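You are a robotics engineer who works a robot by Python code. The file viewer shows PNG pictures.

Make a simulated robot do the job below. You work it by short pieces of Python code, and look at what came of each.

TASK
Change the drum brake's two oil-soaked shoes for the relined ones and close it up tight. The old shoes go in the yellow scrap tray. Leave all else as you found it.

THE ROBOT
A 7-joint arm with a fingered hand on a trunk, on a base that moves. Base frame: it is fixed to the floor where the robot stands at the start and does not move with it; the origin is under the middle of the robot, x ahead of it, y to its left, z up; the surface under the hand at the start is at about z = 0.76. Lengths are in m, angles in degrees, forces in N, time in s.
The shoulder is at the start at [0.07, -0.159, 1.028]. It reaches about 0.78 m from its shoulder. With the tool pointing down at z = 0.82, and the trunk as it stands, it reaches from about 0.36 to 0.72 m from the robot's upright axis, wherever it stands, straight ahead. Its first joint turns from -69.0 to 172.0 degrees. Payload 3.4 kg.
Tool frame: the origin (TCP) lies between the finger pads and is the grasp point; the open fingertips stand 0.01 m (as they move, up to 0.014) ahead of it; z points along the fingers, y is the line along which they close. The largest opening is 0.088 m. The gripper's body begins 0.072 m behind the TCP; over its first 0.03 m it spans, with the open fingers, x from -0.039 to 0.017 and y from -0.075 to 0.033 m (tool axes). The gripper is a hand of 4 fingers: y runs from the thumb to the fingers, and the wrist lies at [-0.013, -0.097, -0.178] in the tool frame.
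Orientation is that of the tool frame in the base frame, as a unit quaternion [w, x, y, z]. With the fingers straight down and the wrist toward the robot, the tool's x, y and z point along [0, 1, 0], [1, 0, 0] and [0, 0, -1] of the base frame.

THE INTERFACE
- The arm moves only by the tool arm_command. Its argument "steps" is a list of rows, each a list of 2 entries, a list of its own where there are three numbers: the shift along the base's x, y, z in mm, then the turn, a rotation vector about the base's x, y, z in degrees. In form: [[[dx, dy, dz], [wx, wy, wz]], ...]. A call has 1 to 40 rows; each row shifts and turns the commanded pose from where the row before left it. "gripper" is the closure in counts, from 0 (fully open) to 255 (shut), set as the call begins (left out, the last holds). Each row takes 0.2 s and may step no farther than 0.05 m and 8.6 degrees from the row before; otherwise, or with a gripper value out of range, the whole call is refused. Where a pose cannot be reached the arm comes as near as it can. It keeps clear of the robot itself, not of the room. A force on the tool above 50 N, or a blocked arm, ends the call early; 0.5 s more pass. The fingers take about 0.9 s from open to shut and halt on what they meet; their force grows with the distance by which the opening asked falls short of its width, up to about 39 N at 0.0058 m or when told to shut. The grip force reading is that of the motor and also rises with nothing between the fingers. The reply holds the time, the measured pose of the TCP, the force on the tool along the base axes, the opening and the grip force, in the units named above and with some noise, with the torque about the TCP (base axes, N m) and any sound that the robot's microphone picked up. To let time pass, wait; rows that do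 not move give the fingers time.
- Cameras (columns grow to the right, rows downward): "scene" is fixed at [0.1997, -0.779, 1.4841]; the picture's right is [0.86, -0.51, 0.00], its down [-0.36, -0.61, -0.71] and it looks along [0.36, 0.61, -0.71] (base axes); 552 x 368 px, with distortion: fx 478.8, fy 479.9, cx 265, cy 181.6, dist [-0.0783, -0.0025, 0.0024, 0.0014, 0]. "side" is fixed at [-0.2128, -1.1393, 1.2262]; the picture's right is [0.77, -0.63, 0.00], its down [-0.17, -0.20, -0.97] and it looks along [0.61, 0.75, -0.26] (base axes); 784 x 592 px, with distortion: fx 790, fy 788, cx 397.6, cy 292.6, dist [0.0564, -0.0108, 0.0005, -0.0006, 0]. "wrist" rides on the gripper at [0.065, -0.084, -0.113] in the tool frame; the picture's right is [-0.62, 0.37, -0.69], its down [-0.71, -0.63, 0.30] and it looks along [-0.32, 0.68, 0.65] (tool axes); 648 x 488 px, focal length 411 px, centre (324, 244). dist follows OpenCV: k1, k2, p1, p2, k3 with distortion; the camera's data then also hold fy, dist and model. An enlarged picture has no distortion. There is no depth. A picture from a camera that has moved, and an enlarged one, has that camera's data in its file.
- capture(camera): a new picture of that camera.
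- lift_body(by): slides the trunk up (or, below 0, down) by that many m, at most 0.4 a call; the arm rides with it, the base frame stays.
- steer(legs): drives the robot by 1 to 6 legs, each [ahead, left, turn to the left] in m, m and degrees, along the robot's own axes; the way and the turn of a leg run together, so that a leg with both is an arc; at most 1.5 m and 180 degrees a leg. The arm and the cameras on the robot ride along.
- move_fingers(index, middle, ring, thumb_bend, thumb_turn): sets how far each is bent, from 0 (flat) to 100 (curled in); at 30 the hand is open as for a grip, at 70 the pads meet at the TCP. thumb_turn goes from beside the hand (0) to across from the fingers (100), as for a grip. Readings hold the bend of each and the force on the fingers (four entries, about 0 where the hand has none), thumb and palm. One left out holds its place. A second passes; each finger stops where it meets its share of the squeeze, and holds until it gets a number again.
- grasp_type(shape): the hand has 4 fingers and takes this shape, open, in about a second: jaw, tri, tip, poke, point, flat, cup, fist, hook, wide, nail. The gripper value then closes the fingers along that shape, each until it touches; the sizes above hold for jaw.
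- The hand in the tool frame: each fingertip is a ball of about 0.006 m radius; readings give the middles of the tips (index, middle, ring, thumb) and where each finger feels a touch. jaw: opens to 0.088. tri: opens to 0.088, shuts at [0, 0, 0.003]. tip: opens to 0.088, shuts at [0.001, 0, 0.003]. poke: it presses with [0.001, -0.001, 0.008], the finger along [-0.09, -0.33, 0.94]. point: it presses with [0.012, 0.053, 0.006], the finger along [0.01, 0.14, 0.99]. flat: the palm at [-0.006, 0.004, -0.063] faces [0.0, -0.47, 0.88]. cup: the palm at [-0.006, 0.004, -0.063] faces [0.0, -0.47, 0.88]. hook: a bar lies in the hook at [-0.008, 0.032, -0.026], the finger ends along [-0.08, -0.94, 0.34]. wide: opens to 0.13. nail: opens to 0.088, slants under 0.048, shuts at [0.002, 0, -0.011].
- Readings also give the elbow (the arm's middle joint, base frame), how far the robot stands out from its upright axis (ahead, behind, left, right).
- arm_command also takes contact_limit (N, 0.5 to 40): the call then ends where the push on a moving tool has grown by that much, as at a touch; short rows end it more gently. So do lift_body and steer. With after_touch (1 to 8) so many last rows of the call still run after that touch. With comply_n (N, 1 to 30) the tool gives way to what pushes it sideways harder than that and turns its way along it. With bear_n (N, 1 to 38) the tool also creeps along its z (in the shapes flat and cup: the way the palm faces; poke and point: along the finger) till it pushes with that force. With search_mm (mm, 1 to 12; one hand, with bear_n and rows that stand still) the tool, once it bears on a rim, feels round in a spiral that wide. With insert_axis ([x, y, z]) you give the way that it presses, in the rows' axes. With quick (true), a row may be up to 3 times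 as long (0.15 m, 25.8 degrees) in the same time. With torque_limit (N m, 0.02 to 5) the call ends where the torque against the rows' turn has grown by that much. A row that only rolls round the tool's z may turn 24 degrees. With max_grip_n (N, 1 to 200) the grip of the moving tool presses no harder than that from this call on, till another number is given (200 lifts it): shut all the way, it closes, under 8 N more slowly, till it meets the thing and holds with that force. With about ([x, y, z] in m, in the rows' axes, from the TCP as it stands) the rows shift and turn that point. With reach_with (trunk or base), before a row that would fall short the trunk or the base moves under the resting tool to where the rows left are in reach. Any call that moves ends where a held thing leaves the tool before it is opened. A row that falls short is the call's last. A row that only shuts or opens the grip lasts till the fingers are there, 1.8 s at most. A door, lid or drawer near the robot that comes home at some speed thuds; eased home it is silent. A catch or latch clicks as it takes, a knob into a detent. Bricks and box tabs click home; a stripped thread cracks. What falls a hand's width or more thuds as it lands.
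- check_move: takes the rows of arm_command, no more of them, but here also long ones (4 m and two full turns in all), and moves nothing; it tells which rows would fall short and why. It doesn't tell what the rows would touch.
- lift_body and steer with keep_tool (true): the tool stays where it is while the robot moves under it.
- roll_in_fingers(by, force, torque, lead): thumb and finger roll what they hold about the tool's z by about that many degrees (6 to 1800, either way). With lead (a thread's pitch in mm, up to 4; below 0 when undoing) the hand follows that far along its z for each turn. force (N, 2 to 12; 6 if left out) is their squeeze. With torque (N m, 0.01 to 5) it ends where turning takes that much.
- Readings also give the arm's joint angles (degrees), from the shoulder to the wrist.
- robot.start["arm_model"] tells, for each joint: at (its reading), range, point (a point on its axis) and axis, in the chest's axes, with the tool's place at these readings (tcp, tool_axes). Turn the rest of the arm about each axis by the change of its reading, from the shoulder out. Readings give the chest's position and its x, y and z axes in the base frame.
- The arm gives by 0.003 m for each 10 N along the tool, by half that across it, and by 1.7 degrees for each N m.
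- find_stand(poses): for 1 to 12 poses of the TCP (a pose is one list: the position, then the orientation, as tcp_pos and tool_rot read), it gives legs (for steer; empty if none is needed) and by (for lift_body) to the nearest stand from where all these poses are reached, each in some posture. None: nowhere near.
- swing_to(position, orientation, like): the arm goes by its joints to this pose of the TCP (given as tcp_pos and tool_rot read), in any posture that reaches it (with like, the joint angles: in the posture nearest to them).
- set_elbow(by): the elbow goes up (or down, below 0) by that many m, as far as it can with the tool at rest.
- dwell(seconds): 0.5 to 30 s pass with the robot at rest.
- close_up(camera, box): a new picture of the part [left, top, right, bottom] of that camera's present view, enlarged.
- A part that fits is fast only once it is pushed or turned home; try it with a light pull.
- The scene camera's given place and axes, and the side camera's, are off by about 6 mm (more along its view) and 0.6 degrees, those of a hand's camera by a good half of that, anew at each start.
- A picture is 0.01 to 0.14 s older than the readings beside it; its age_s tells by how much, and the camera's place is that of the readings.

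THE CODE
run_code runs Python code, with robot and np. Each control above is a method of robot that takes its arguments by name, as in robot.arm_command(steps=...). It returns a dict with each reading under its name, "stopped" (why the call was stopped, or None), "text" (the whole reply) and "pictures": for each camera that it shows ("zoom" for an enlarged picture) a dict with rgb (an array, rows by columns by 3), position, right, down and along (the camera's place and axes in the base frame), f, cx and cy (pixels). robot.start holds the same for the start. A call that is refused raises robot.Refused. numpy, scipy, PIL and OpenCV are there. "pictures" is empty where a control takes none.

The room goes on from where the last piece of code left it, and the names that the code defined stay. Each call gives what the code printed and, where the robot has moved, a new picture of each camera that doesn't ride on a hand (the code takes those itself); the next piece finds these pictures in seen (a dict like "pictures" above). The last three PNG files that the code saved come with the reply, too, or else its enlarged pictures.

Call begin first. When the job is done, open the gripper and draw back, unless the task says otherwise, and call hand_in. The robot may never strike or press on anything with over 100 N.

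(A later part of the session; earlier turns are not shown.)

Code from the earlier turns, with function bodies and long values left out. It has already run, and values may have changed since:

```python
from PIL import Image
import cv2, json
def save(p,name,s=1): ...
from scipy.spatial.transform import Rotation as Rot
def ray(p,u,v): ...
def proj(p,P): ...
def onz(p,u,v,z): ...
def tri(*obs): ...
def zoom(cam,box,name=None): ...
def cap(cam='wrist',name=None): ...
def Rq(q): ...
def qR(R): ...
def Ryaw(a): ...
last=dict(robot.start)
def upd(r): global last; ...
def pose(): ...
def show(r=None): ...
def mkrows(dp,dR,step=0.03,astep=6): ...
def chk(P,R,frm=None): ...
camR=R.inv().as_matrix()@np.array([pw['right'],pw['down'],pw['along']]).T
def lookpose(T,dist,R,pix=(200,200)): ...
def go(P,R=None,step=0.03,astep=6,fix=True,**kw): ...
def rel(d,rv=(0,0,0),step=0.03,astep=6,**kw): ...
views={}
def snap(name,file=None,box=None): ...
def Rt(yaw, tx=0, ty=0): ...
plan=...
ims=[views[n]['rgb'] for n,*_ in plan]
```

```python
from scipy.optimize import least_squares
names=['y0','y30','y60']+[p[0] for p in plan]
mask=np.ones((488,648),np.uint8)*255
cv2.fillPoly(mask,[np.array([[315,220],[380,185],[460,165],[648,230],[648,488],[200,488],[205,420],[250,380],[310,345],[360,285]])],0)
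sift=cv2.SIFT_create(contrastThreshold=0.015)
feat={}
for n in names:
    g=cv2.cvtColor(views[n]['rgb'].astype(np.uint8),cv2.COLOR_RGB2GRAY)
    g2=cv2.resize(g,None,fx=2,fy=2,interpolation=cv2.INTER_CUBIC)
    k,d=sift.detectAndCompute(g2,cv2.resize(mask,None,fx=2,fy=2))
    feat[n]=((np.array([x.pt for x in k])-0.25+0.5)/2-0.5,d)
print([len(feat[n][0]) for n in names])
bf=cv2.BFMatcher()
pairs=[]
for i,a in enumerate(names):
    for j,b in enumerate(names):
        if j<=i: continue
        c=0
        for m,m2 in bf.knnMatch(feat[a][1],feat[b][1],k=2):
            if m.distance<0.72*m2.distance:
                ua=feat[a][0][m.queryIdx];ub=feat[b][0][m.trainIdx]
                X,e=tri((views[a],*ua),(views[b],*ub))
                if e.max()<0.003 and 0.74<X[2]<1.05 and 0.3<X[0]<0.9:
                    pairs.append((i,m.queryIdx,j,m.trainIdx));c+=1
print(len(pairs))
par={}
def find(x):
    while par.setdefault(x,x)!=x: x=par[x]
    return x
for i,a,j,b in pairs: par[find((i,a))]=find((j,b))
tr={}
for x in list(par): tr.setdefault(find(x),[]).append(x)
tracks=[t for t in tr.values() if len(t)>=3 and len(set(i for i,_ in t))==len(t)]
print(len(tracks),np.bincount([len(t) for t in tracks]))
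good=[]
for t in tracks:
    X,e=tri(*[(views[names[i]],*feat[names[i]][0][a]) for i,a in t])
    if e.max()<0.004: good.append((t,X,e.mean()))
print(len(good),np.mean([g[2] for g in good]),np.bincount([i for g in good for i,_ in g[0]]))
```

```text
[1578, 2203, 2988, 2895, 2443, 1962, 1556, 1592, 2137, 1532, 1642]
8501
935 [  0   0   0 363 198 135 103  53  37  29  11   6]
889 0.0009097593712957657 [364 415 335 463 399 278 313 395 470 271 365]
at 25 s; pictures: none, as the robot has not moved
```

```python
from scipy.sparse import lil_matrix
obs=np.array([(k,i,*feat[names[i]][0][a]) for k,g in enumerate(good) for i,a in g[0]])
ok,oi,ouv=obs[:,0].astype(int),obs[:,1].astype(int),obs[:,2:]
X0=np.array([g[1] for g in good]);nv=len(names)
def camM(p): return np.array([p['right'],p['down'],p['along']]).T
Cp=np.array([views[n]['position'] for n in names]);CR=Rot.from_matrix(np.array([camM(views[n]) for n in names]))
def BA(Cp,CR,sp=0.0007,sr=0.12):
    def un(x):
        return x[:6],x[6:6+6*nv].reshape(nv,6),x[6+6*nv:].reshape(-1,3)
    def f(x):
        m,d,X=un(x)
        R=CR*Rot.from_rotvec(m[3:]*0.01)*Rot.from_rotvec(d[:,3:]*0.01);P=Cp+CR.apply(m[:3]*0.001)+d[:,:3]*0.001
        c=R[oi].inv().apply(X0[ok]+X[ok]*0.001-P[oi])
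        uv=c[:,:2]/c[:,2:]*411+[323.5,243.5]
        return np.concatenate([((uv-ouv)/0.35).ravel(),(d[:,:3]*0.001/sp).ravel(),(d[:,3:]*0.01/np.radians(sr)).ravel(),m[:3]/4,m[3:]/0.7])
    n=6+6*nv+X0.size
    S=lil_matrix((2*len(ok)+6*nv+6,n),dtype=int)
    for q in range(len(ok)):
        S[2*q:2*q+2,:6]=1;S[2*q:2*q+2,6+6*oi[q]:12+6*oi[q]]=1;S[2*q:2*q+2,6+6*nv+3*ok[q]:9+6*nv+3*ok[q]]=1
    b=2*len(ok)
    for v in range(nv):
        for k in range(3): S[b+3*v+k,6+6*v+k]=1;S[b+3*nv+3*v+k,9+6*v+k]=1
    for k in range(6): S[b+6*nv+k,k]=1
    from scipy.optimize._numdiff import approx_derivative,group_columns
    import scipy.sparse as sps, scipy.sparse.linalg as spl
    S=S.tocsr();grp=group_columns(S)
    x=np.zeros(n)
    for it in range(15):
        r=f(x);J=approx_derivative(f,x,method='2-point',abs_step=1e-4,sparsity=(S,grp))
        w=np.ones(len(r));e=np.repeat(np.linalg.norm(r[:b].reshape(-1,2),axis=1),2);w[:b]=1/(1+(e/(6 if it<3 else 1.5))**2)
        H=(J.T@sps.diags(w)@J+1e-6*sps.eye(n)).tocsc();x=x-spl.spsolve(H,J.T@(w*r))
    r=f(x);m,d,X=un(x)
    cov=np.array([spl.spsolve(H,np.eye(n,1,-k).ravel())[k] for k in range(6)])
    print('med px',np.median(np.abs(r[:b]))*0.35,'mount',m[:3],np.degrees(m[3:]*0.01),'sd',np.sqrt(cov),'prior cost',np.sum(r[b:]**2))
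    print(np.c_[d[:,:3],np.degrees(d[:,3:]*0.01)].round(2))
    return m,d,X0+X*0.001
m1,d1,X1=BA(Cp,CR)
TP=np.array([views[n]['tcp'][0] for n in names]);TR=Rot.concatenate([views[n]['tcp'][1] for n in names])
relR=(TR.inv()*CR);print((relR.mean().inv()*relR).as_rotvec(degrees=True).round(2))
camT=TR.inv().apply(Cp-TP).mean(0);camRR=relR.mean();print(camT)
m2,d2,X2=BA(TP+TR.apply(camT),TR*camRR)
```

```text
med px 0.08699048681148724 mount [ 1.4958 -0.0792 -2.7804] [ 0.0769 -0.2092  0.1235] sd [0.9576 0.7714 1.9293 0.1959 0.1758 0.1921] prior cost 19.076016080667692
[[-0.72  0.48 -1.   -0.11  0.01  0.04]
 [-0.91 -0.27 -0.36 -0.01 -0.02 -0.  ]
 [ 0.28 -0.03 -0.18  0.04 -0.05 -0.07]
 [-0.78  0.26 -0.39  0.05 -0.02  0.01]
 [-0.01  0.17 -0.14 -0.05  0.03 -0.  ]
 [ 0.56 -0.07  0.01 -0.07 -0.06 -0.01]
 [-0.23 -0.11  0.32  0.02  0.02 -0.03]
 [ 0.44 -0.46  0.07  0.08  0.02  0.08]
 [ 0.6   0.07  0.52 -0.    0.04  0.01]
 [ 0.78 -0.1   0.84  0.04  0.02  0.03]
 [-0.    0.06  0.31  0.03 -0.01 -0.05]]
[[ 0.02 -0.07 -0.05]
 [-0.06  0.15 -0.04]
 [-0.05 -0.07  0.18]
 [ 0.07  0.03  0.02]
 [ 0.16 -0.11 -0.1 ]
 [ 0.01  0.06 -0.04]
 [-0.04 -0.03  0.01]
 [-0.12 -0.01 -0.1 ]
 [ 0.07 -0.04  0.01]
 [-0.09  0.07  0.02]
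 [ 0.02  0.01  0.09]]
[ 0.0649 -0.0844 -0.1116]
med px 0.08635778839422416 mount [ 1.2815  0.1094 -4.1241] [ 0.1197 -0.1244  0.0678] sd [0.9558 0.7712 1.9281 0.1958 0.1755 0.1917] prior cost 28.580385815938563
[[-0.27 -0.69  0.26 -0.05 -0.04  0.01]
 [-0.53  0.45 -0.54 -0.06  0.13 -0.05]
 [-0.09 -0.26  0.66 -0.04 -0.12  0.07]
 [ 0.88  0.18 -0.89  0.09  0.01 -0.  ]
 [-0.28 -0.04 -0.61  0.05 -0.07 -0.12]
 [ 0.26  0.11  0.71 -0.07  0.02 -0.05]
 [-0.42 -0.73 -0.57 -0.04  0.01 -0.02]
 [-0.45  0.23 -0.   -0.02 -0.02 -0.02]
 [-0.57 -0.13  0.25  0.09 -0.    0.03]
 [ 0.64 -0.04 -0.05 -0.04  0.07  0.09]
 [ 0.85  0.93  0.77  0.11  0.    0.08]]
at 25 s; pictures: none, as the robot has not moved
```

```python
MT=np.array([1.4,0,-3.3])*1e-3; MR=Rot.from_rotvec([0.1,-0.17,0.1],degrees=True)
def setcam(p,P,R):
    q=dict(p);M=R.as_matrix();q.update(position=P,right=M[:,0],down=M[:,1],along=M[:,2]);return q
def fixcam(p):
    R=Rot.from_matrix(camM(p));q=setcam(p,p['position']+R.apply(MT),R*MR);q['cx']=p['cx']-.5;q['cy']=p['cy']-.5;return q
V={}
for i,n in enumerate(names):
    R=CR[i]*Rot.from_rotvec(m1[3:]*0.01)*Rot.from_rotvec(d1[i,3:]*0.01);P=Cp[i]+CR[i].apply(m1[:3]*0.001)+d1[i,:3]*0.001
    for s in ('','a','b','c'):
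        if n+s in views:
            q=setcam(views[n+s],P,R);q['cx']-=.5;q['cy']-=.5;V[n+s]=q
def rectify(p,z,c,half,res=0.0002,ang=0):
    # top-down picture of plane z about c; right = -y, up = +x
    n=int(2*half/res);g=(np.arange(n)-n/2+0.5)*res
    U,W=np.meshgrid(g,g)
    X=np.stack([c[0]-W.ravel(),c[1]-U.ravel(),np.full(n*n,z)],1)
    uv=proj(p,X).reshape(n,n,2).astype(np.float32)
    return cv2.remap(p['rgb'].astype(np.uint8),uv[...,0],uv[...,1],cv2.INTER_CUBIC)
def grid(im,c,half,res,step=0.01):
    im=im.copy();n=im.shape[0];ov=im.copy()
    for x in np.arange(np.ceil((c[0]-half)/step)*step,c[0]+half,step):
        v=int(round((c[0]-x)/res+n/2-.5));cv2.line(ov,(0,v),(n,v),(0,255,255),1);cv2.putText(im,'%.0f'%(x*1000),(0,v-2),0,0.35,(255,0,0),1)
    for y in np.arange(np.ceil((c[1]-half)/step)*step,c[1]+half,step):
        u=int(round((c[1]-y)/res+n/2-.5));cv2.line(ov,(u,0),(u,n),(0,255,255),1);cv2.putText(im,'%.0f'%(y*1000),(u+1,10),0,0.35,(255,0,0),1)
    return cv2.addWeighted(im,0.75,ov,0.25,0)
def tile(ims,nc,name):
    h=max(i.shape[0] for i in ims);w=max(i.shape[1] for i in ims)
    nr=-(-len(ims)//nc);T=np.zeros((nr*h,nc*w,3),np.uint8)
    for k,i in enumerate(ims): T[k//nc*h:k//nc*h+i.shape[0],k%nc*w:k%nc*w+i.shape[1]]=i
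    Image.fromarray(T).save(name)
print('stud',tri((V['y0'],210,156),(V['y30'],223,144),(V['y60'],235,144),(V['v1'],207,145),(V['v2'],823-648,107),(V['v3'],174,703-488),(V['v4'],763-648,648-488),(V['v8'],843-648,667-488)))
c=(0.517,-0.249)
tile([grid(rectify(V[n],0.874,c,0.03,0.00015),c,0.03,0.00015) for n in ('v1a','v2a','v3a','v4a','v5a','v7a')],3,'a.png')
```

```text
stud (array([ 0.5105, -0.2499,  0.8727]), array([0.0006, 0.0005, 0.0005, 0.0008, 0.0012, 0.0004, 0.0007, 0.0007]))
at 25 s; pictures: a.png
```

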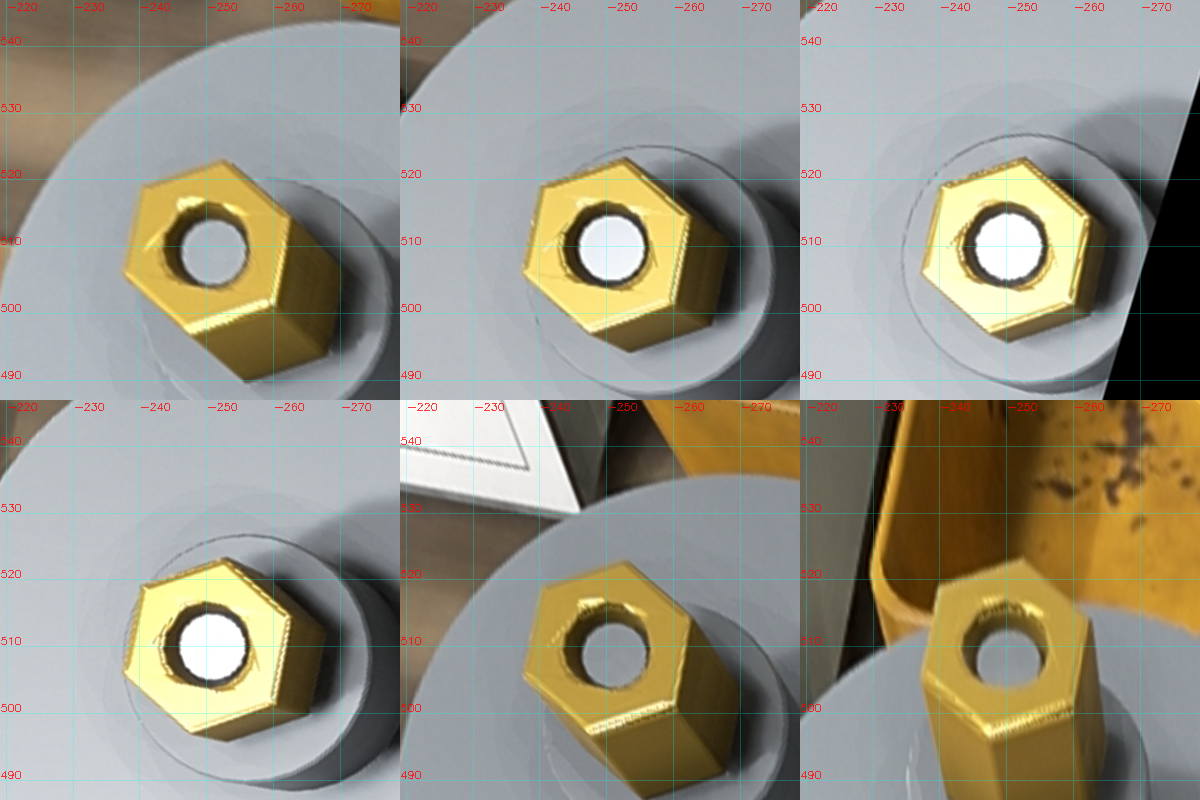

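```python
def circ(c,r,z,n=90,a0=0,a1=360):
    a=np.radians(np.linspace(a0,a1,n));return np.stack([c[0]+r*np.cos(a),c[1]+r*np.sin(a),np.full(n,z)],1)
def overlay(p,curves,s=1,col=(255,0,0)):
    im=p['rgb'].astype(np.uint8).copy()
    if s!=1: im=cv2.resize(im,None,fx=s,fy=s,interpolation=cv2.INTER_CUBIC)
    for cv in curves:
        uv=(proj(p,cv)+.5)*s-.5
        cv2.polylines(im,[(uv*16).astype(np.int32)],False,col,1,cv2.LINE_AA,4)
    return im
C=np.array([0.510,-0.250])
cs=[circ(C,0.019,0.860),circ(C,0.019,0.841),circ(C,0.062,0.841),circ(C,0.067,0.802)]
tile([overlay(V[n],cs) for n in ('v1a','v2a','v6a','v7a')],2,'a.png')
c=(0.525,-0.40)
tile([grid(rectify(V[n],0.780,c,0.055,0.0002),c,0.055,0.0002) for n in ('v1b','v2b','v4b','v7b')],2,'b.png')
```

```text
at 25 s; pictures: a.png, b.png
```

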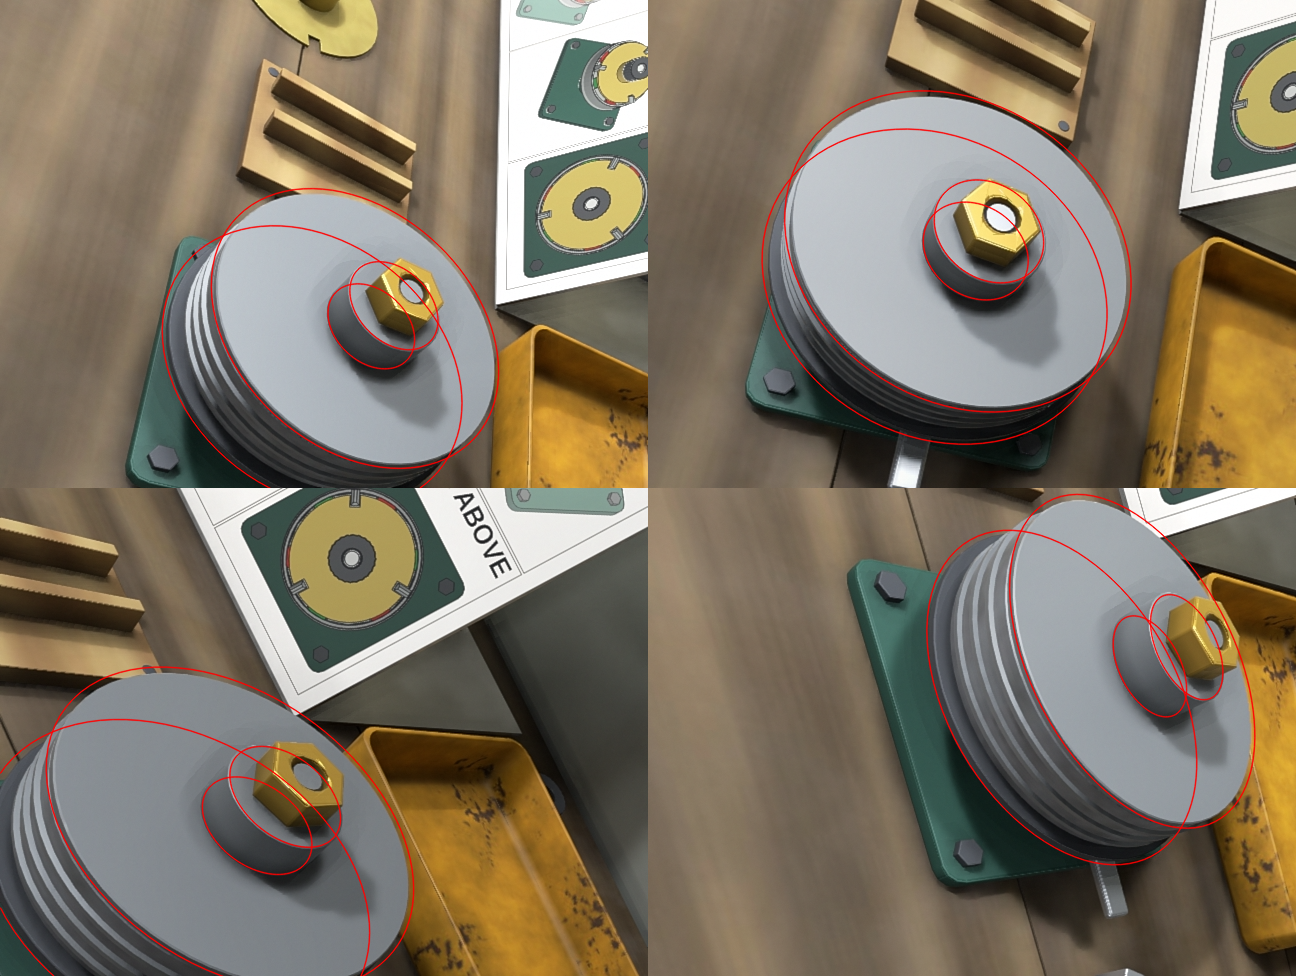

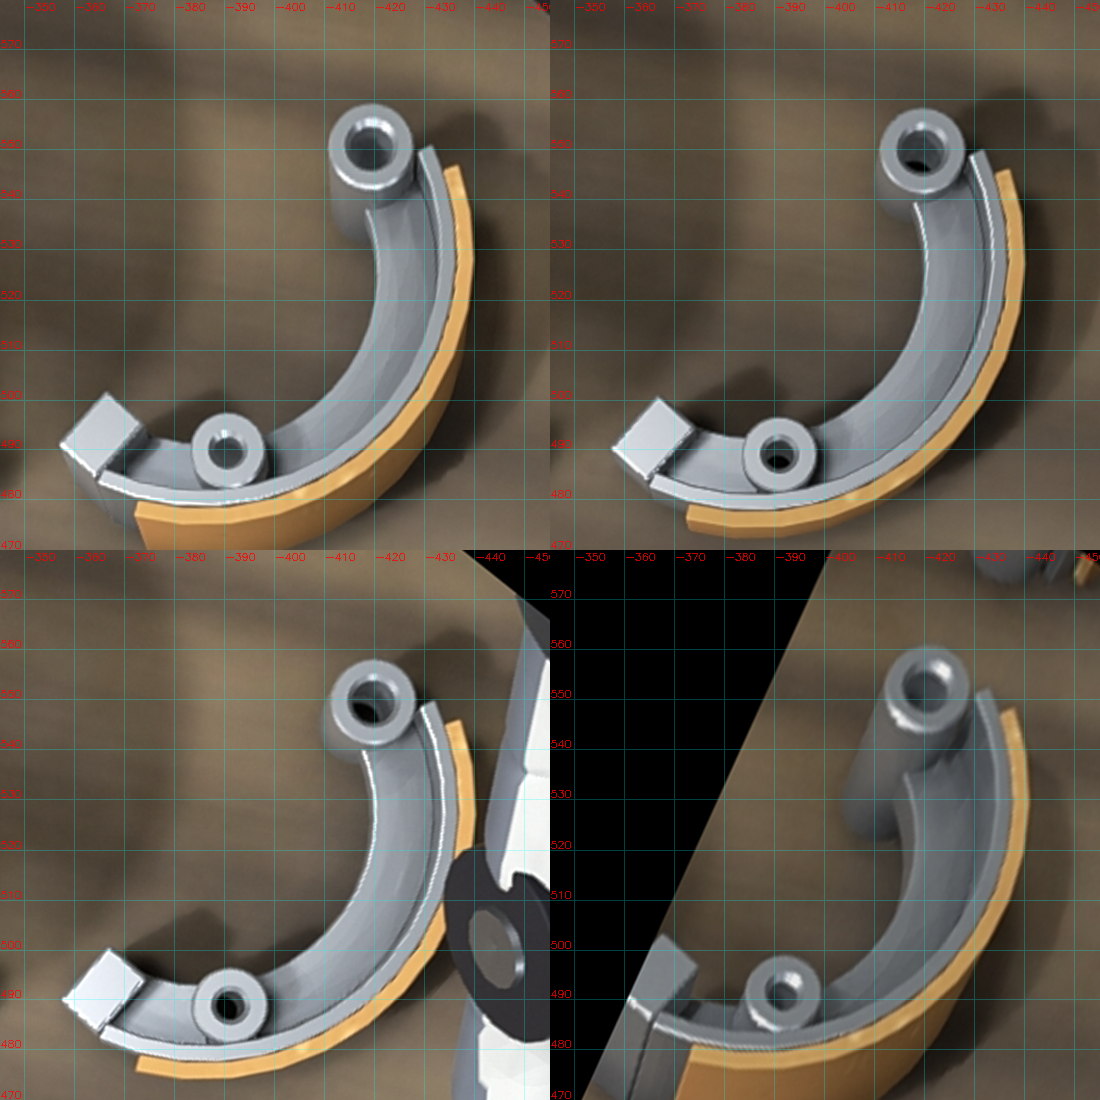

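```python
AM=robot.start['arm_model'];Aat=np.array(AM['at']);Arng=np.array(AM['range']);Apt=np.array(AM['point']);Aax=np.array(AM['axis']);Aax/=np.linalg.norm(Aax,axis=1)[:,None]
Atcp=np.array(AM['tcp']);AR=Rot.from_matrix(np.array(AM['tool_axes']).T).as_matrix()
def rodr(a,t):
    K=np.array([[0,-a[2],a[1]],[a[2],0,-a[0]],[-a[1],a[0],0]]);return np.eye(3)+np.sin(t)*K+(1-np.cos(t))*K@K
def fk(q,chest=(0,0,1.027),hd=0):
    R=rodr([0,0,1],np.radians(hd));t=np.array(chest,float);pts=[];axs=[]
    for i in range(7):
        pts.append(R@Apt[i]+t);axs.append(R@Aax[i])
        Ri=rodr(Aax[i],np.radians(q[i]-Aat[i]));t=R@(Apt[i]-Ri@Apt[i])+t;R=R@Ri
    return R@Atcp+t,R@AR,np.array(pts),np.array(axs)
print(fk(last['joint angles'],last['chest position'])[0],last['tcp_pos'])
def ik(P,R,q0,chest=(0,0,1.027),hd=0,it=80):
    q=np.array(q0,float);M=R.as_matrix();mid=Arng.mean(1);hw=(Arng[:,1]-Arng[:,0])/2
    for k in range(it):
        p,r,pts,axs=fk(q,chest,hd)
        e=np.r_[P-p,0.2*Rot.from_matrix(M@r.T).as_rotvec()]
        J=np.vstack([np.cross(axs,p-pts).T,0.2*axs.T])
        Jp=J.T@np.linalg.inv(J@J.T+1e-4*np.eye(6))
        dq=np.degrees(Jp@e)
        if k<it-15: dq+=(np.eye(7)-Jp@J)@(-6*((q-mid)/hw)**5)
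        q=np.clip(q+dq*min(1,20/np.abs(dq).max()),Arng[:,0],Arng[:,1])
    return q,np.linalg.norm(e),np.min(np.minimum(q-Arng[:,0],Arng[:,1]-q)),pts[3]
rng=np.random.default_rng(0)
def iks(P,R,chest,hd=0,n=8):
    out=[]
    for k in range(n):
        q0=np.array([rng.uniform(0,160),rng.uniform(0,100),rng.uniform(-100,100),80,rng.uniform(-160,160),rng.uniform(-90,90),rng.uniform(-120,120)])
        q,e,m,el=ik(np.array(P),R,q0,chest,hd,50)
        if e<0.001 and not any(np.abs(q-o[0]).max()<30 for o in out): out.append((q,m,el))
    return sorted(out,key=lambda o:-o[1])
for cz in (1.027,1.2):
  for yaw in range(-180,180,30):
    s=iks([0.51,-0.25,0.83],Ryaw(yaw),(0,0,cz))
    print(cz,yaw,[(list(o[0].round().astype(int).tolist()),int(o[1]),round(o[2][2],2).item()) for o in s[:2]])
```

```text
[ 0.4086 -0.3075  1.0486] [0.4077, -0.3103, 1.0469]
1.027 -180 [([104, -11, -50, 50, -143, 106, -28], 8, 1.08), ([107, 26, 40, 50, 138, 108, 9], 7, 1.08)]
1.027 -150 [([117, 18, 24, 62, 136, 97, -15], 17, 1.13), ([116, -12, -29, 62, 8, -88, 137], 10, 1.12)]
1.027 -120 [([125, 17, 20, 79, 124, 84, -32], 31, 1.16), ([126, -13, -16, 79, -13, -68, 124], 10, 1.17)]
1.027 -90 [([135, 9, 9, 95, 119, 60, -49], 31, 1.21), ([111, 43, 58, 95, -101, -99, 137], 16, 1.09)]
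1.027 -60 [([125, 47, 42, 108, -109, -79, 119], 35, 1.13), ([137, 33, 23, 108, 82, 64, -57], 33, 1.18)]
1.027 -30 [([127, 60, 42, 115, 60, 65, -88], 28, 1.1), ([75, 68, 103, 115, 49, 84, -102], 28, 1.0)]
1.027 0 [([69, 75, 110, 114, 60, 63, -136], 29, 1.0), ([94, 76, 81, 114, -117, -58, 47], 29, 1.03)]
1.027 30 [([126, 72, 43, 105, -80, -39, -3], 38, 1.07), ([80, 77, 98, 105, -91, -52, -2], 38, 1.02)]
1.027 60 [([80, 71, 99, 91, 113, 62, 133], 38, 1.01), ([112, 68, 59, 91, 127, 53, 127], 36, 1.06)]
1.027 90 [([115, 54, 46, 74, -30, -70, -92], 45, 1.09), ([129, 36, 9, 74, 6, -66, -113], 41, 1.15)]
1.027 120 [([112, 40, 37, 58, -21, -89, -123], 26, 1.09), ([114, 3, -33, 58, -132, 97, 24], 17, 1.12)]
1.027 150 [([107, 31, 39, 48, -29, -103, -147], 11, 1.08), ([107, -2, -40, 48, -138, 107, 1], 7, 1.09)]
1.2 -180 [([74, 3, -56, 11, -128, 104, -13], 9, 1.11), ([74, 13, 54, 11, 124, 104, -4], 9, 1.11)]
1.2 -150 [([82, 22, 55, 43, 106, 96, -11], 19, 1.15), ([82, -15, -56, 43, 38, -85, 135], 7, 1.14)]
1.2 -120 [([98, 14, 21, 64, 119, 72, -27], 36, 1.21), ([83, 30, 61, 64, 84, 92, -22], 22, 1.16)]
1.2 -90 [([102, 23, 28, 82, 88, 66, -32], 45, 1.23), ([81, 39, 67, 82, 61, 89, -38], 26, 1.15)]
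1.2 -60 [([94, 42, 47, 96, 53, 70, -49], 45, 1.2), ([69, 51, 82, 96, -141, -83, 118], 22, 1.13)]
1.2 -30 [([113, 27, 11, 102, 38, 37, -38], 41, 1.27), ([84, 57, 61, 102, -146, -59, 103], 18, 1.17)]
1.2 0 [([115, 24, 0, 101, -13, 22, -11], 42, 1.28), ([113, 7, -14, 101, -32, 29, 25], 29, 1.28)]
1.2 30 [([108, 51, 23, 92, -10, -2, -67], 51, 1.23), ([106, 53, 27, 92, -53, -4, -26], 51, 1.23)]
1.2 60 [([86, 59, 58, 77, -38, -35, -76], 66, 1.17), ([108, 34, 5, 77, 40, -35, -126], 46, 1.24)]
1.2 90 [([84, 48, 57, 58, -28, -60, -107], 55, 1.16), ([74, 50, 76, 58, 137, 64, 79], 27, 1.14)]
1.2 120 [([76, 35, 69, 36, -41, -86, -130], 29, 1.13), ([73, 36, 78, 36, 131, 87, 52], 27, 1.12)]
1.2 150 []
at 25 s; pictures: none, as the robot has not moved
```

```python
Z=[[0,0,0],[0,0,0]]
def grip(g,n=1,**kw):
    return upd(robot.arm_command(steps=[Z]*n,gripper=int(g),**kw))
ims=[];hand={}
for sh in ('tip','nail','tri','jaw'):
    upd(robot.grasp_type(shape=sh))
    for g in (0,100,150,190,230,255):
        r=grip(g,2)
        print(sh,g,r['finger_gap'],r['bend'],r['fingertips'])
        if g in (150,230):
            p=snap('h_%s%d'%(sh,g),box=[180,180,480,440]);p['tips']=np.array(r['fingertips'])
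            q=fixcam(p);Rc=Rot.from_matrix(camM(p));Rtool=Rc*camRR.inv();Ptool=p['position']-Rtool.apply(camT)
            im=p['rgb'].astype(np.uint8).copy()
            for t in p['tips']:
                X=Ptool+Rtool.apply(t);uv=proj(q,X)[0];rad=0.006*q['f']/((X-q['position'])@q['along'])
                cv2.circle(im,(int(uv[0]*16),int(uv[1]*16)),int(rad*16),(255,0,0),1,cv2.LINE_AA,4)
            ims.append(im)
    grip(0,2)
tile(ims[:4],2,'a.png');tile(ims[4:],2,'b.png')
```

```text
tip 0 0.0861 [31.0, 93.0, 95.0, 30.0, 97.0] [[-0.0004, 0.0479, 0.0011], [-0.0069, -0.0024, -0.0393], [-0.0211, -0.0057, -0.046], [-0.0003, -0.0495, 0.0011]]
tip 100 0.0537 [45.0, 93.0, 95.0, 44.0, 100.0] [[-0.0011, 0.0328, 0.0029], [-0.0069, -0.0024, -0.0393], [-0.0211, -0.0057, -0.046], [-0.0005, -0.0326, 0.0033]]
tip 150 0.0344 [54.0, 93.0, 95.0, 56.0, 100.0] [[0.0003, 0.023, 0.003], [-0.0069, -0.0024, -0.0393], [-0.0211, -0.0057, -0.046], [0.0, -0.0241, 0.0022]]
tip 190 0.0225 [60.0, 93.0, 95.0, 60.0, 100.0] [[0.0001, 0.017, 0.0027], [-0.0069, -0.0024, -0.0393], [-0.0211, -0.0057, -0.046], [0.0, -0.0184, 0.0019]]
tip 230 0.009 [67.0, 93.0, 95.0, 67.0, 100.0] [[0.0011, 0.0095, 0.0025], [-0.007, -0.0026, -0.0398], [-0.0209, -0.0062, -0.0472], [0.0003, -0.009, 0.0016]]
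tip 255 0.0 [83.0, 96.0, 98.0, 81.0, 100.0] [[0.0077, -0.0233, -0.0138], [-0.0086, 0.0009, -0.0443], [-0.0217, -0.0061, -0.0496], [-0.0016, 0.015, -0.0087]]
nail 0 0.0833 [30.0, 93.0, 95.0, 33.0, 98.0] [[-0.0002, 0.0489, 0.0021], [-0.0083, -0.0027, -0.0395], [-0.0213, -0.006, -0.0463], [-0.0003, -0.0504, 0.0011]]
nail 100 0.0537 [51.0, 93.0, 95.0, 38.0, 100.0] [[-0.0005, 0.0319, -0.0075], [-0.0083, -0.0027, -0.0395], [-0.0214, -0.0061, -0.0461], [0.0004, -0.0325, -0.0083]]
nail 150 0.036 [63.0, 93.0, 95.0, 41.0, 100.0] [[0.0011, 0.0232, -0.0103], [-0.007, -0.0025, -0.0404], [-0.0207, -0.0058, -0.0467], [0.0015, -0.0254, -0.0111]]
nail 190 0.0221 [71.0, 93.0, 95.0, 50.0, 100.0] [[0.0025, 0.0178, -0.0115], [-0.0061, -0.0031, -0.0392], [-0.0212, -0.0065, -0.0455], [0.0011, -0.0176, -0.0113]]
nail 230 0.0068 [74.0, 93.0, 95.0, 50.0, 100.0] [[0.003, 0.0094, -0.0103], [-0.0067, -0.0026, -0.0394], [-0.0211, -0.0055, -0.0472], [0.0024, -0.01, -0.0114]]
nail 255 0.0 [76.0, 97.0, 98.0, 57.0, 100.0] [[0.0041, 0.0031, -0.0111], [-0.0061, -0.003, -0.0449], [-0.0216, -0.0066, -0.0495], [0.0022, -0.0022, -0.0119]]
tri 0 0.0814 [32.0, 30.0, 95.0, 35.0, 98.0] [[0.0065, 0.0464, 0.0038], [-0.0075, 0.0505, 0.0027], [-0.0209, -0.0066, -0.0476], [0.0001, -0.0497, 0.0007]]
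tri 100 0.0505 [45.0, 47.0, 95.0, 47.0, 100.0] [[0.0074, 0.0334, 0.0039], [-0.0081, 0.0304, 0.0025], [-0.0209, -0.0066, -0.0476], [0.0006, -0.0296, 0.0035]]
tri 150 0.0359 [53.0, 53.0, 95.0, 54.0, 100.0] [[0.0061, 0.0243, 0.0035], [-0.0064, 0.0235, 0.0037], [-0.0209, -0.0066, -0.0476], [0.0001, -0.0252, 0.0027]]
tri 190 0.0204 [60.0, 60.0, 95.0, 61.0, 100.0] [[0.0066, 0.0164, 0.0028], [-0.0078, 0.0168, 0.0044], [-0.0211, -0.0057, -0.0462], [0.0002, -0.0168, 0.0029]]
tri 230 0.0092 [66.0, 66.0, 95.0, 66.0, 100.0] [[0.0071, 0.01, 0.0034], [-0.0069, 0.0103, 0.0029], [-0.0221, -0.0062, -0.0463], [0.0005, -0.0102, 0.0022]]
tri 255 0.0 [72.0, 72.0, 97.0, 76.0, 100.0] [[0.0059, -0.0007, 0.0025], [-0.0083, -0.0001, 0.0021], [-0.0208, -0.0068, -0.0492], [0.0, 0.0018, 0.0003]]
jaw 0 0.0825 [30.0, 30.0, 30.0, 35.0, 97.0] [[0.0056, 0.0495, 0.0031], [-0.0087, 0.0505, 0.0027], [-0.0228, 0.0503, 0.0002], [-0.0003, -0.0509, 0.0015]]
jaw 100 0.0533 [45.0, 45.0, 45.0, 46.0, 99.0] [[0.0055, 0.0332, 0.0045], [-0.0095, 0.0333, 0.0031], [-0.0232, 0.0325, 0.0004], [0.0004, -0.0337, 0.0021]]
jaw 150 0.0348 [54.0, 53.0, 54.0, 54.0, 100.0] [[0.006, 0.0237, 0.0029], [-0.0094, 0.0235, 0.0039], [-0.0229, 0.0235, 0.0], [-0.0002, -0.0238, 0.0028]]
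jaw 190 0.0217 [60.0, 60.0, 59.0, 60.0, 100.0] [[0.0049, 0.0171, 0.004], [-0.0086, 0.0172, 0.0027], [-0.0227, 0.0172, 0.0003], [0.0, -0.0175, 0.0021]]
jaw 230 0.0061 [67.0, 67.0, 66.0, 68.0, 100.0] [[0.0048, 0.0085, 0.0032], [-0.0092, 0.0101, 0.0039], [-0.0225, 0.0102, -0.0005], [0.0, -0.0079, 0.0014]]
jaw 255 0.0001 [74.0, 75.0, 71.0, 86.0, 100.0] [[0.0039, -0.0061, -0.0011], [-0.0081, -0.0051, -0.0018], [-0.0231, 0.0015, -0.0004], [-0.001, 0.0159, -0.0096]]
at 78 s; pictures: scene, side, a.png, b.png
```

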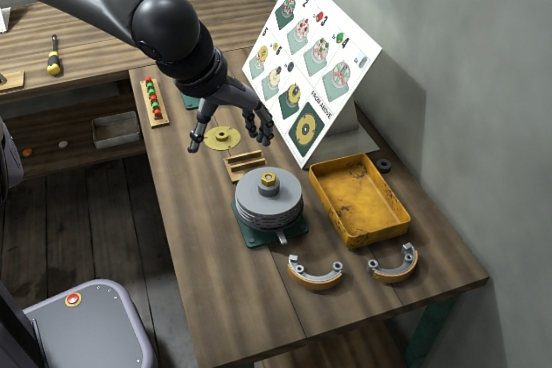

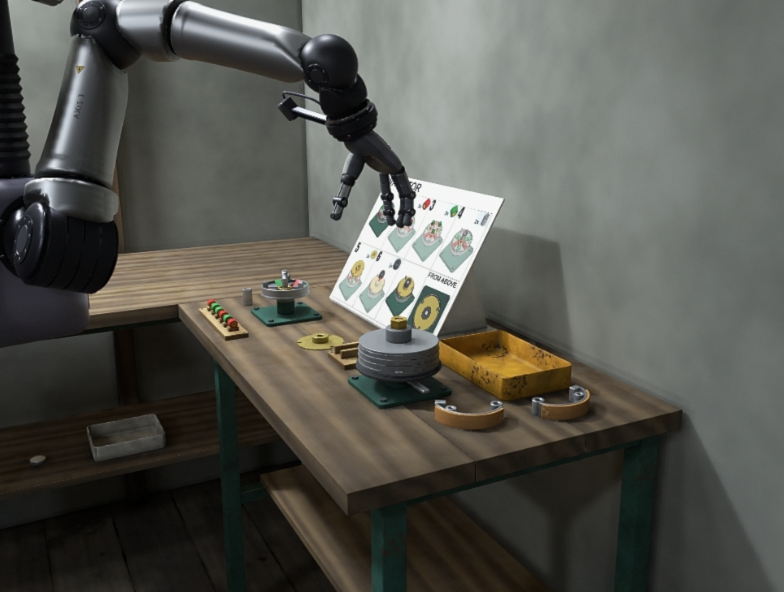

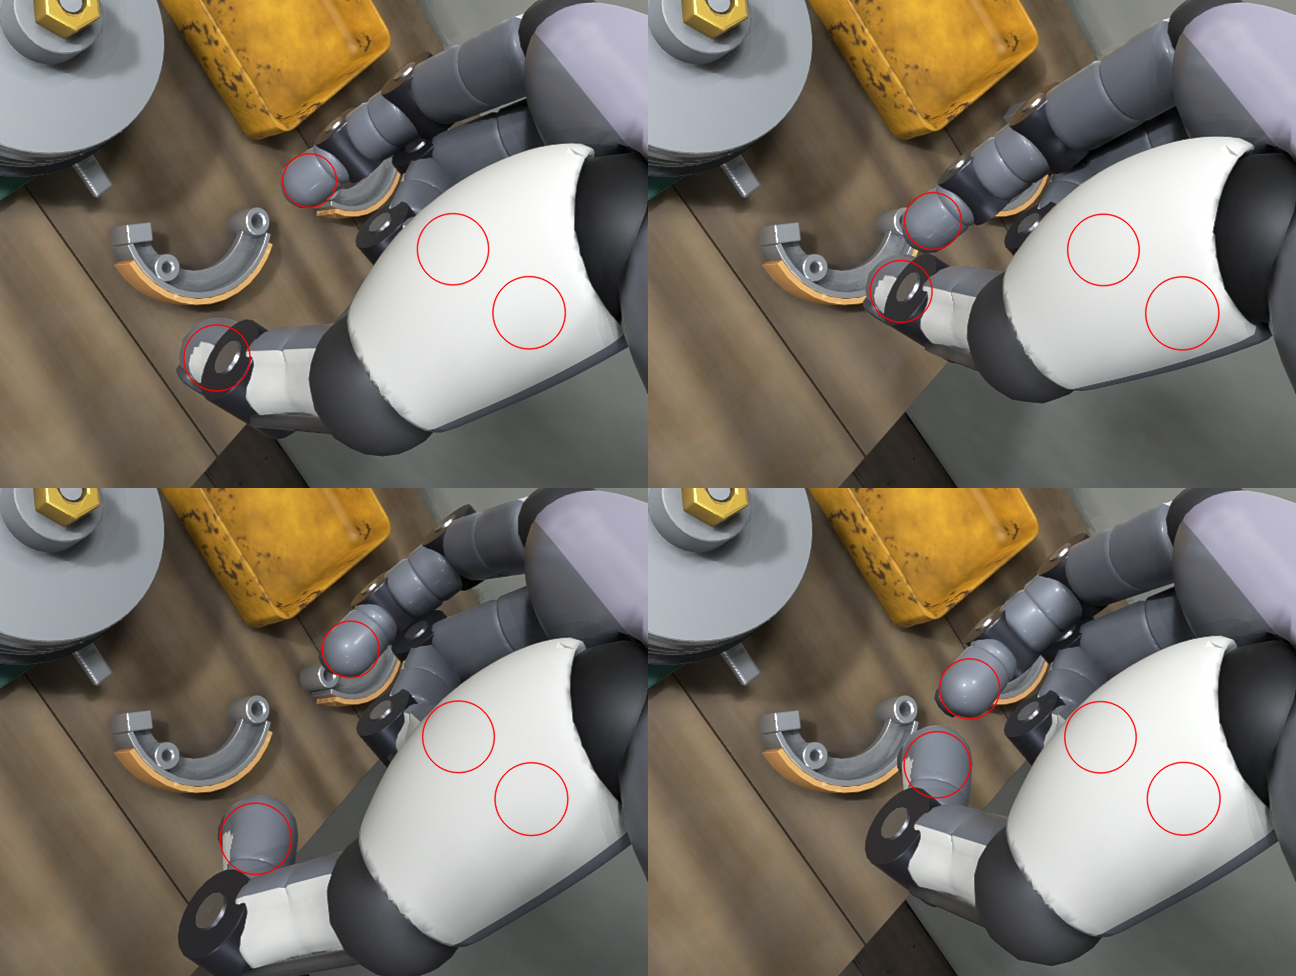

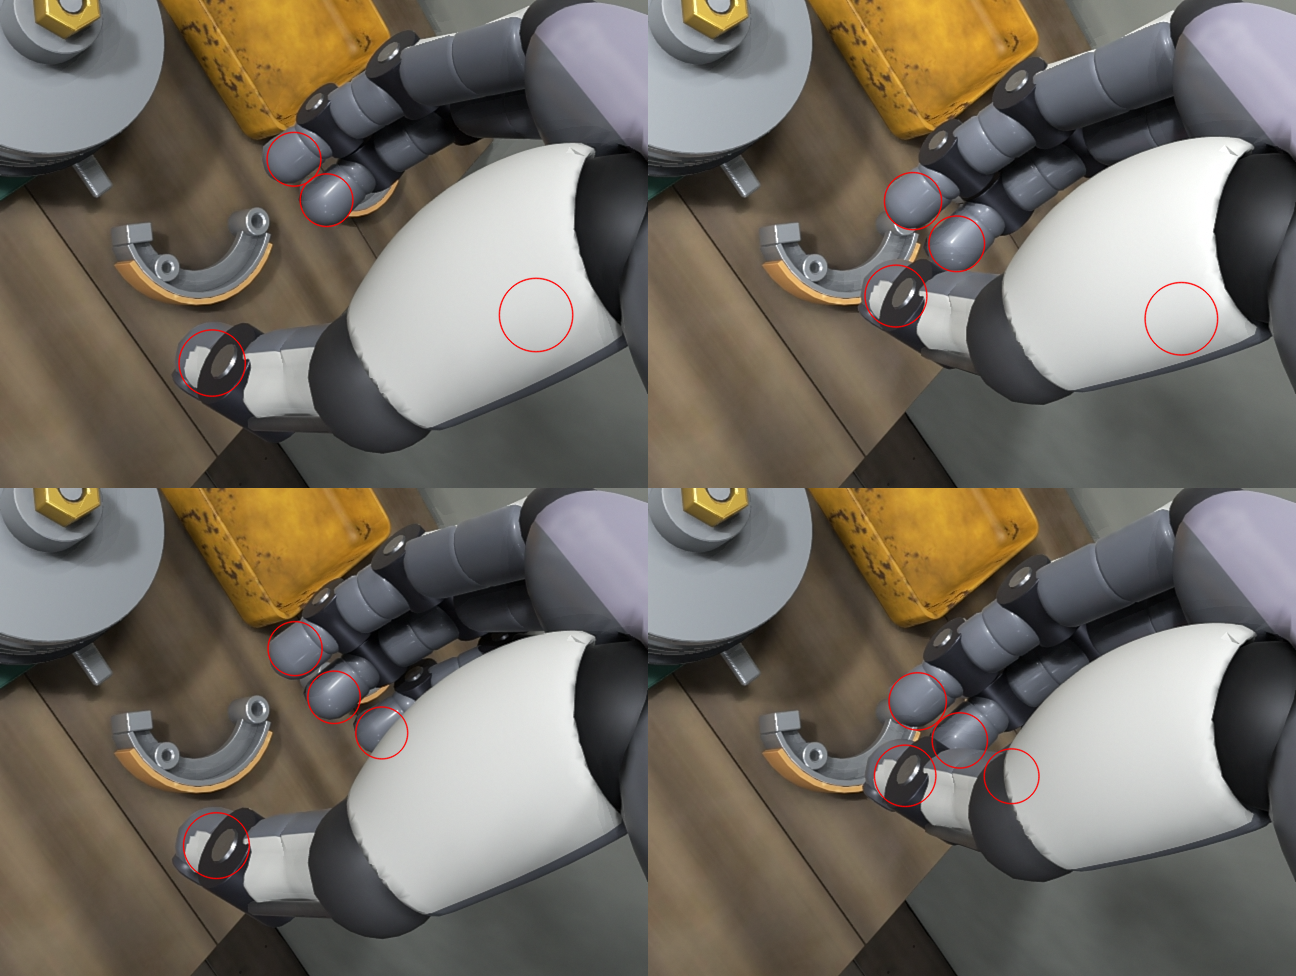

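```python
def settle(n=3,**kw): return upd(robot.arm_command(steps=[Z]*n,**kw))
def meanpose(n=4):
    ps=[];rs=[]
    for i in range(n):
        r=settle(1);ps.append(r['tcp_pos']);rs.append(Rq(r['tool_rot']))
    return np.mean(ps,0),Rot.concatenate(rs).mean()
def goto(P,R,tol=0.0007,**kw):
    r=go(P,R,**kw)
    if r['stopped']: return r
    for k in range(2):
        p,q=meanpose(3);e=np.array(P)-p;dR=R*q.inv()
        if np.linalg.norm(e)<tol and dR.magnitude()<np.radians(0.35): break
        if np.linalg.norm(e)>0.01: print('far off',e);break
        r=upd(robot.arm_command(steps=mkrows(e,dR)+[Z]))
    return last
upd(robot.grasp_type(shape='tip'));grip(225,1)
go([0.51,-0.25,0.95],Ryaw(19));show()
goto([0.510,-0.250,0.892],Ryaw(19));show();print(last['joint angles'])
r=rel([0,0,-0.014],step=0.001,contact_limit=2);print(r['text'])
r=settle(4);show();print(r['mean force'],r['fingertips'])
zoom('side',[335,270,465,370],'a.png')
rel([0,0,0.015]);show()
```

```text
t 85.1 pos [ 0.5103 -0.2495  0.9502] rv [ 0.3  0.  19.1] F [0.1, 1.0, -0.7] M [-0.01, 0.02, -0.03] gap 0.0108 gf 0.0 stop None
t 89.1 pos [ 0.5095 -0.2498  0.8944] rv [-0.4 -0.1 19.1] F [-0.8, -0.1, 0.6] M [0.01, -0.02, 0.05] gap 0.0108 gf 0.1 stop None
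[148.7, -4.0, -28.2, 109.2, -101.2, 39.0, 79.4]
STOP stopped in row 12: the force on the tool changed by as much as was asked; the commanded pose now lies on the row's line, as far along as the tool got
time_s: 91.9
tcp_pos: [0.5088, -0.2507, 0.8838]
tool_rot: [0.002, 0.581, 0.814, -0.002]
force: [-0.4, 0.3, 0.3]
moment: [-0.01, 0.0, -0.05]
finger_gap: 0.0109
grasp_force: 0.0
shape: tip
bend: [65.0, 93.0, 95.0, 65.0, 100.0]
finger forces: [0.2, 0.1, 0.1, 0.0, 0.0, 0.0]
fingertips: [[0.0, 0.011, 0.0034], [-0.0072, -0.0029, -0.0385], [-0.0209, -0.0063, -0.0456], [-0.001, -0.0122, 0.0018]]
joint angles: [147.9, -3.3, -27.5, 109.6, -99.5, 38.0, 77.2]
elbow: [0.2408, -0.1553, 1.2515]
joints allow a turn about the tool's z of: [30.0, -190.0]
trunk travel left (down, up): [-0.65, 0.19]
robot x, y, heading: [0.0004, -0.0007, -0.0]
stands out: [0.549, 0.225, 0.225, 0.336]
chest position: [0.0006, -0.0014, 1.0267]
chest axes: [[1.0, 0.0, -0.0005], [0.0, 1.0, 0.001], [0.0005, -0.001, 1.0]]
stopped in row 12: the force on the tool changed by as much as was asked; the commanded pose now lies on the row's line, as far along as the tool got
t 92.8 pos [ 0.5089 -0.2507  0.8838] rv [-0.2 -0.1 19. ] F [0.5, 0.2, 1.4] M [0.0, 0.01, -0.02] gap 0.0109 gf 0.0 stop None
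[-0.17, -0.06, 0.08] [[0.0, 0.011, 0.0034], [-0.0072, -0.0029, -0.0385], [-0.0209, -0.0063, -0.0456], [-0.001, -0.0122, 0.0018]]
t 93.6 pos [ 0.508  -0.2504  0.899 ] rv [-0.2 -0.1 19. ] F [-0.4, 0.0, -0.1] M [0.02, 0.01, -0.01] gap 0.0109 gf 0.1 stop None
at 94 s; pictures: scene, side, a.png
```

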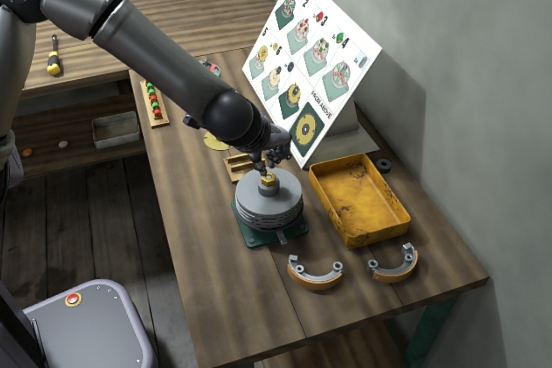

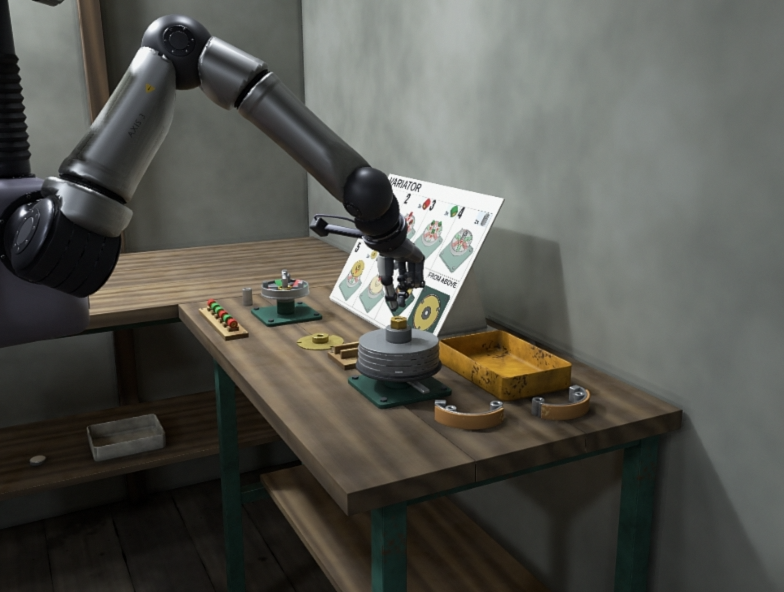

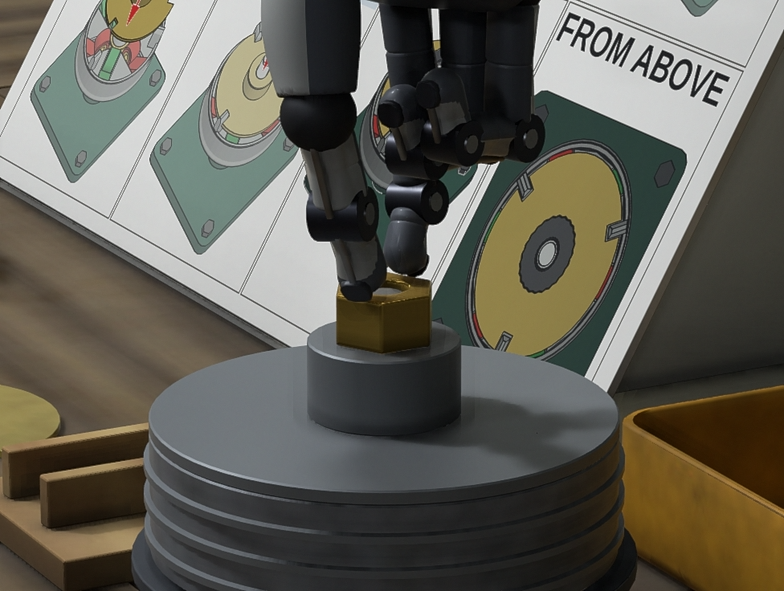

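```python
g0=None
for i in range(10):
    r=upd(robot.dwell(seconds=1.0));p=cap('wrist')
    g=cv2.cvtColor(p['rgb'].astype(np.uint8),cv2.COLOR_RGB2GRAY)[100:400,0:250].astype(np.float32)
    if g0 is None: g0=g
    W=np.eye(2,3,dtype=np.float32);_,W=cv2.findTransformECC(g0,g,W,cv2.MOTION_TRANSLATION)
    f=fk(r['joint angles'],r['chest position'])[0]
    print(r['tcp_pos'],r['tool_rot'],p['position'],f,r['chest position'],W[:,2])
save(p,'a.png')
```

```text
[0.508, -0.2503, 0.8989] [0.002, 0.581, 0.814, -0.001] [ 0.4064 -0.2156  1.0109] [ 0.5078 -0.2494  0.8998] [0.0006, -0.0014, 1.0268] [-0.  0.]
[0.508, -0.2503, 0.8989] [0.002, 0.581, 0.814, -0.001] [ 0.4064 -0.2156  1.0109] [ 0.5078 -0.2494  0.8998] [0.0006, -0.0014, 1.0268] [-0.024   0.0348]
[0.508, -0.2503, 0.8989] [0.002, 0.581, 0.814, -0.001] [ 0.4064 -0.2156  1.0109] [ 0.5078 -0.2494  0.8998] [0.0006, -0.0014, 1.0268] [-0.0359  0.0308]
[0.508, -0.2503, 0.8989] [0.002, 0.581, 0.814, -0.001] [ 0.4064 -0.2156  1.0109] [ 0.5078 -0.2494  0.8998] [0.0006, -0.0014, 1.0268] [-0.0125  0.0366]
[0.508, -0.2503, 0.8989] [0.002, 0.581, 0.814, -0.001] [ 0.4064 -0.2156  1.0109] [ 0.5078 -0.2494  0.8998] [0.0006, -0.0014, 1.0268] [-0.0269  0.0326]
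[0.508, -0.2503, 0.8989] [0.002, 0.581, 0.814, -0.001] [ 0.4064 -0.2156  1.0109] [ 0.5078 -0.2494  0.8998] [0.0006, -0.0014, 1.0268] [0.003  0.0133]
[0.508, -0.2503, 0.8989] [0.002, 0.581, 0.814, -0.001] [ 0.4064 -0.2156  1.0109] [ 0.5078 -0.2494  0.8998] [0.0006, -0.0014, 1.0268] [-0.0016  0.0234]
[0.508, -0.2503, 0.8989] [0.002, 0.581, 0.814, -0.001] [ 0.4064 -0.2156  1.0109] [ 0.5078 -0.2494  0.8998] [0.0006, -0.0014, 1.0268] [-0.0096  0.0213]
[0.508, -0.2503, 0.8989] [0.002, 0.581, 0.814, -0.001] [ 0.4064 -0.2156  1.0109] [ 0.5078 -0.2494  0.8998] [0.0006, -0.0014, 1.0268] [-0.0071  0.0438]
[0.508, -0.2503, 0.8989] [0.002, 0.581, 0.814, -0.001] [ 0.4064 -0.2156  1.0109] [ 0.5078 -0.2494  0.8998] [0.0006, -0.0014, 1.0268] [-0.0031  0.0255]
at 104 s; pictures: scene, side, a.png
```

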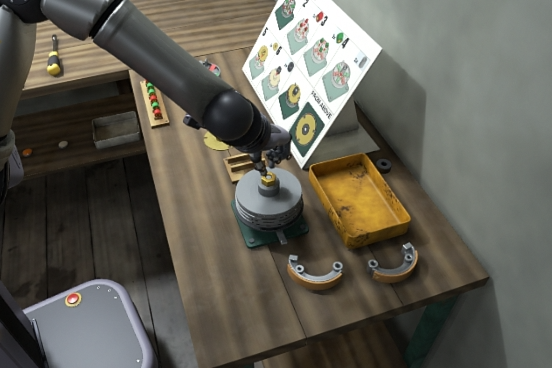

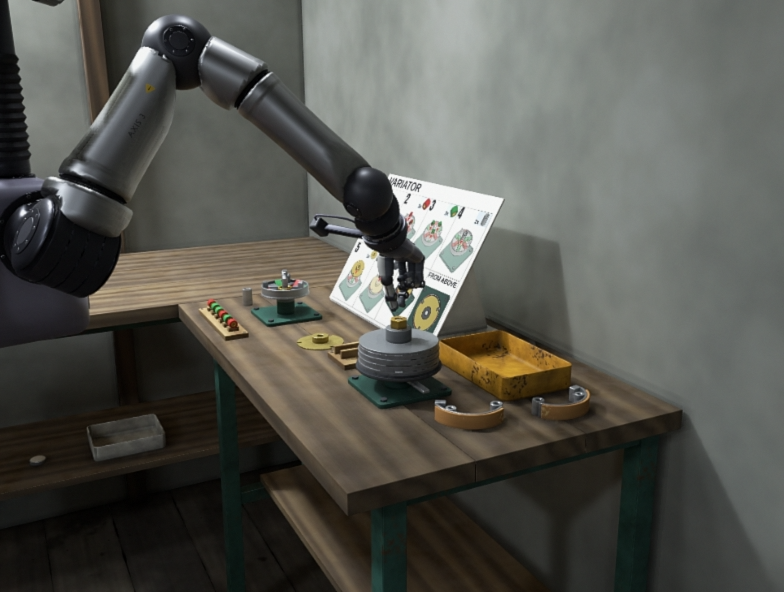

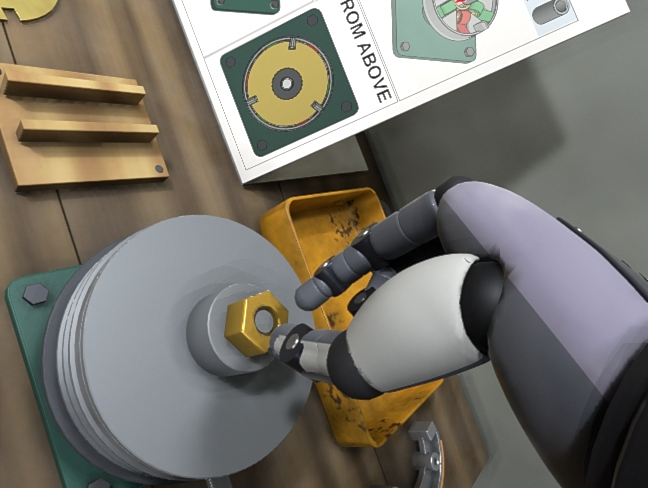

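```python
grip(140,1)
go([0.510,-0.250,0.885],Ryaw(19));show()
r=go([0.510,-0.250,0.8715],Ryaw(19),step=0.003,contact_limit=4);settle(2);show();print(last['fingertips'])
p=snap('n1',box=[180,200,440,440]);q=fixcam(p)
Image.fromarray(overlay(q,[circ(C,0.0132,0.874),circ(C,0.019,0.860)])).save('a.png')
zoom('side',[335,270,465,370],'b.png');zoom('scene',[225,150,315,210],'c.png');
```

```text
t 105.8 pos [ 0.51   -0.2501  0.8859] rv [ 0.2 -0.3 19. ] F [-0.4, -0.6, -0.4] M [-0.01, 0.0, -0.02] gap 0.0392 gf 0.1 stop None
t 107.7 pos [ 0.5108 -0.251   0.8713] rv [-0.2  0.  19. ] F [0.1, -0.2, 0.5] M [0.0, 0.0, -0.02] gap 0.0392 gf 0.1 stop None
[[-0.0009, 0.0248, 0.0033], [-0.0072, -0.0029, -0.0385], [-0.0209, -0.0063, -0.0456], [-0.0002, -0.027, 0.002]]
at 108 s; pictures: scene, side, a.png, b.png, c.png
```

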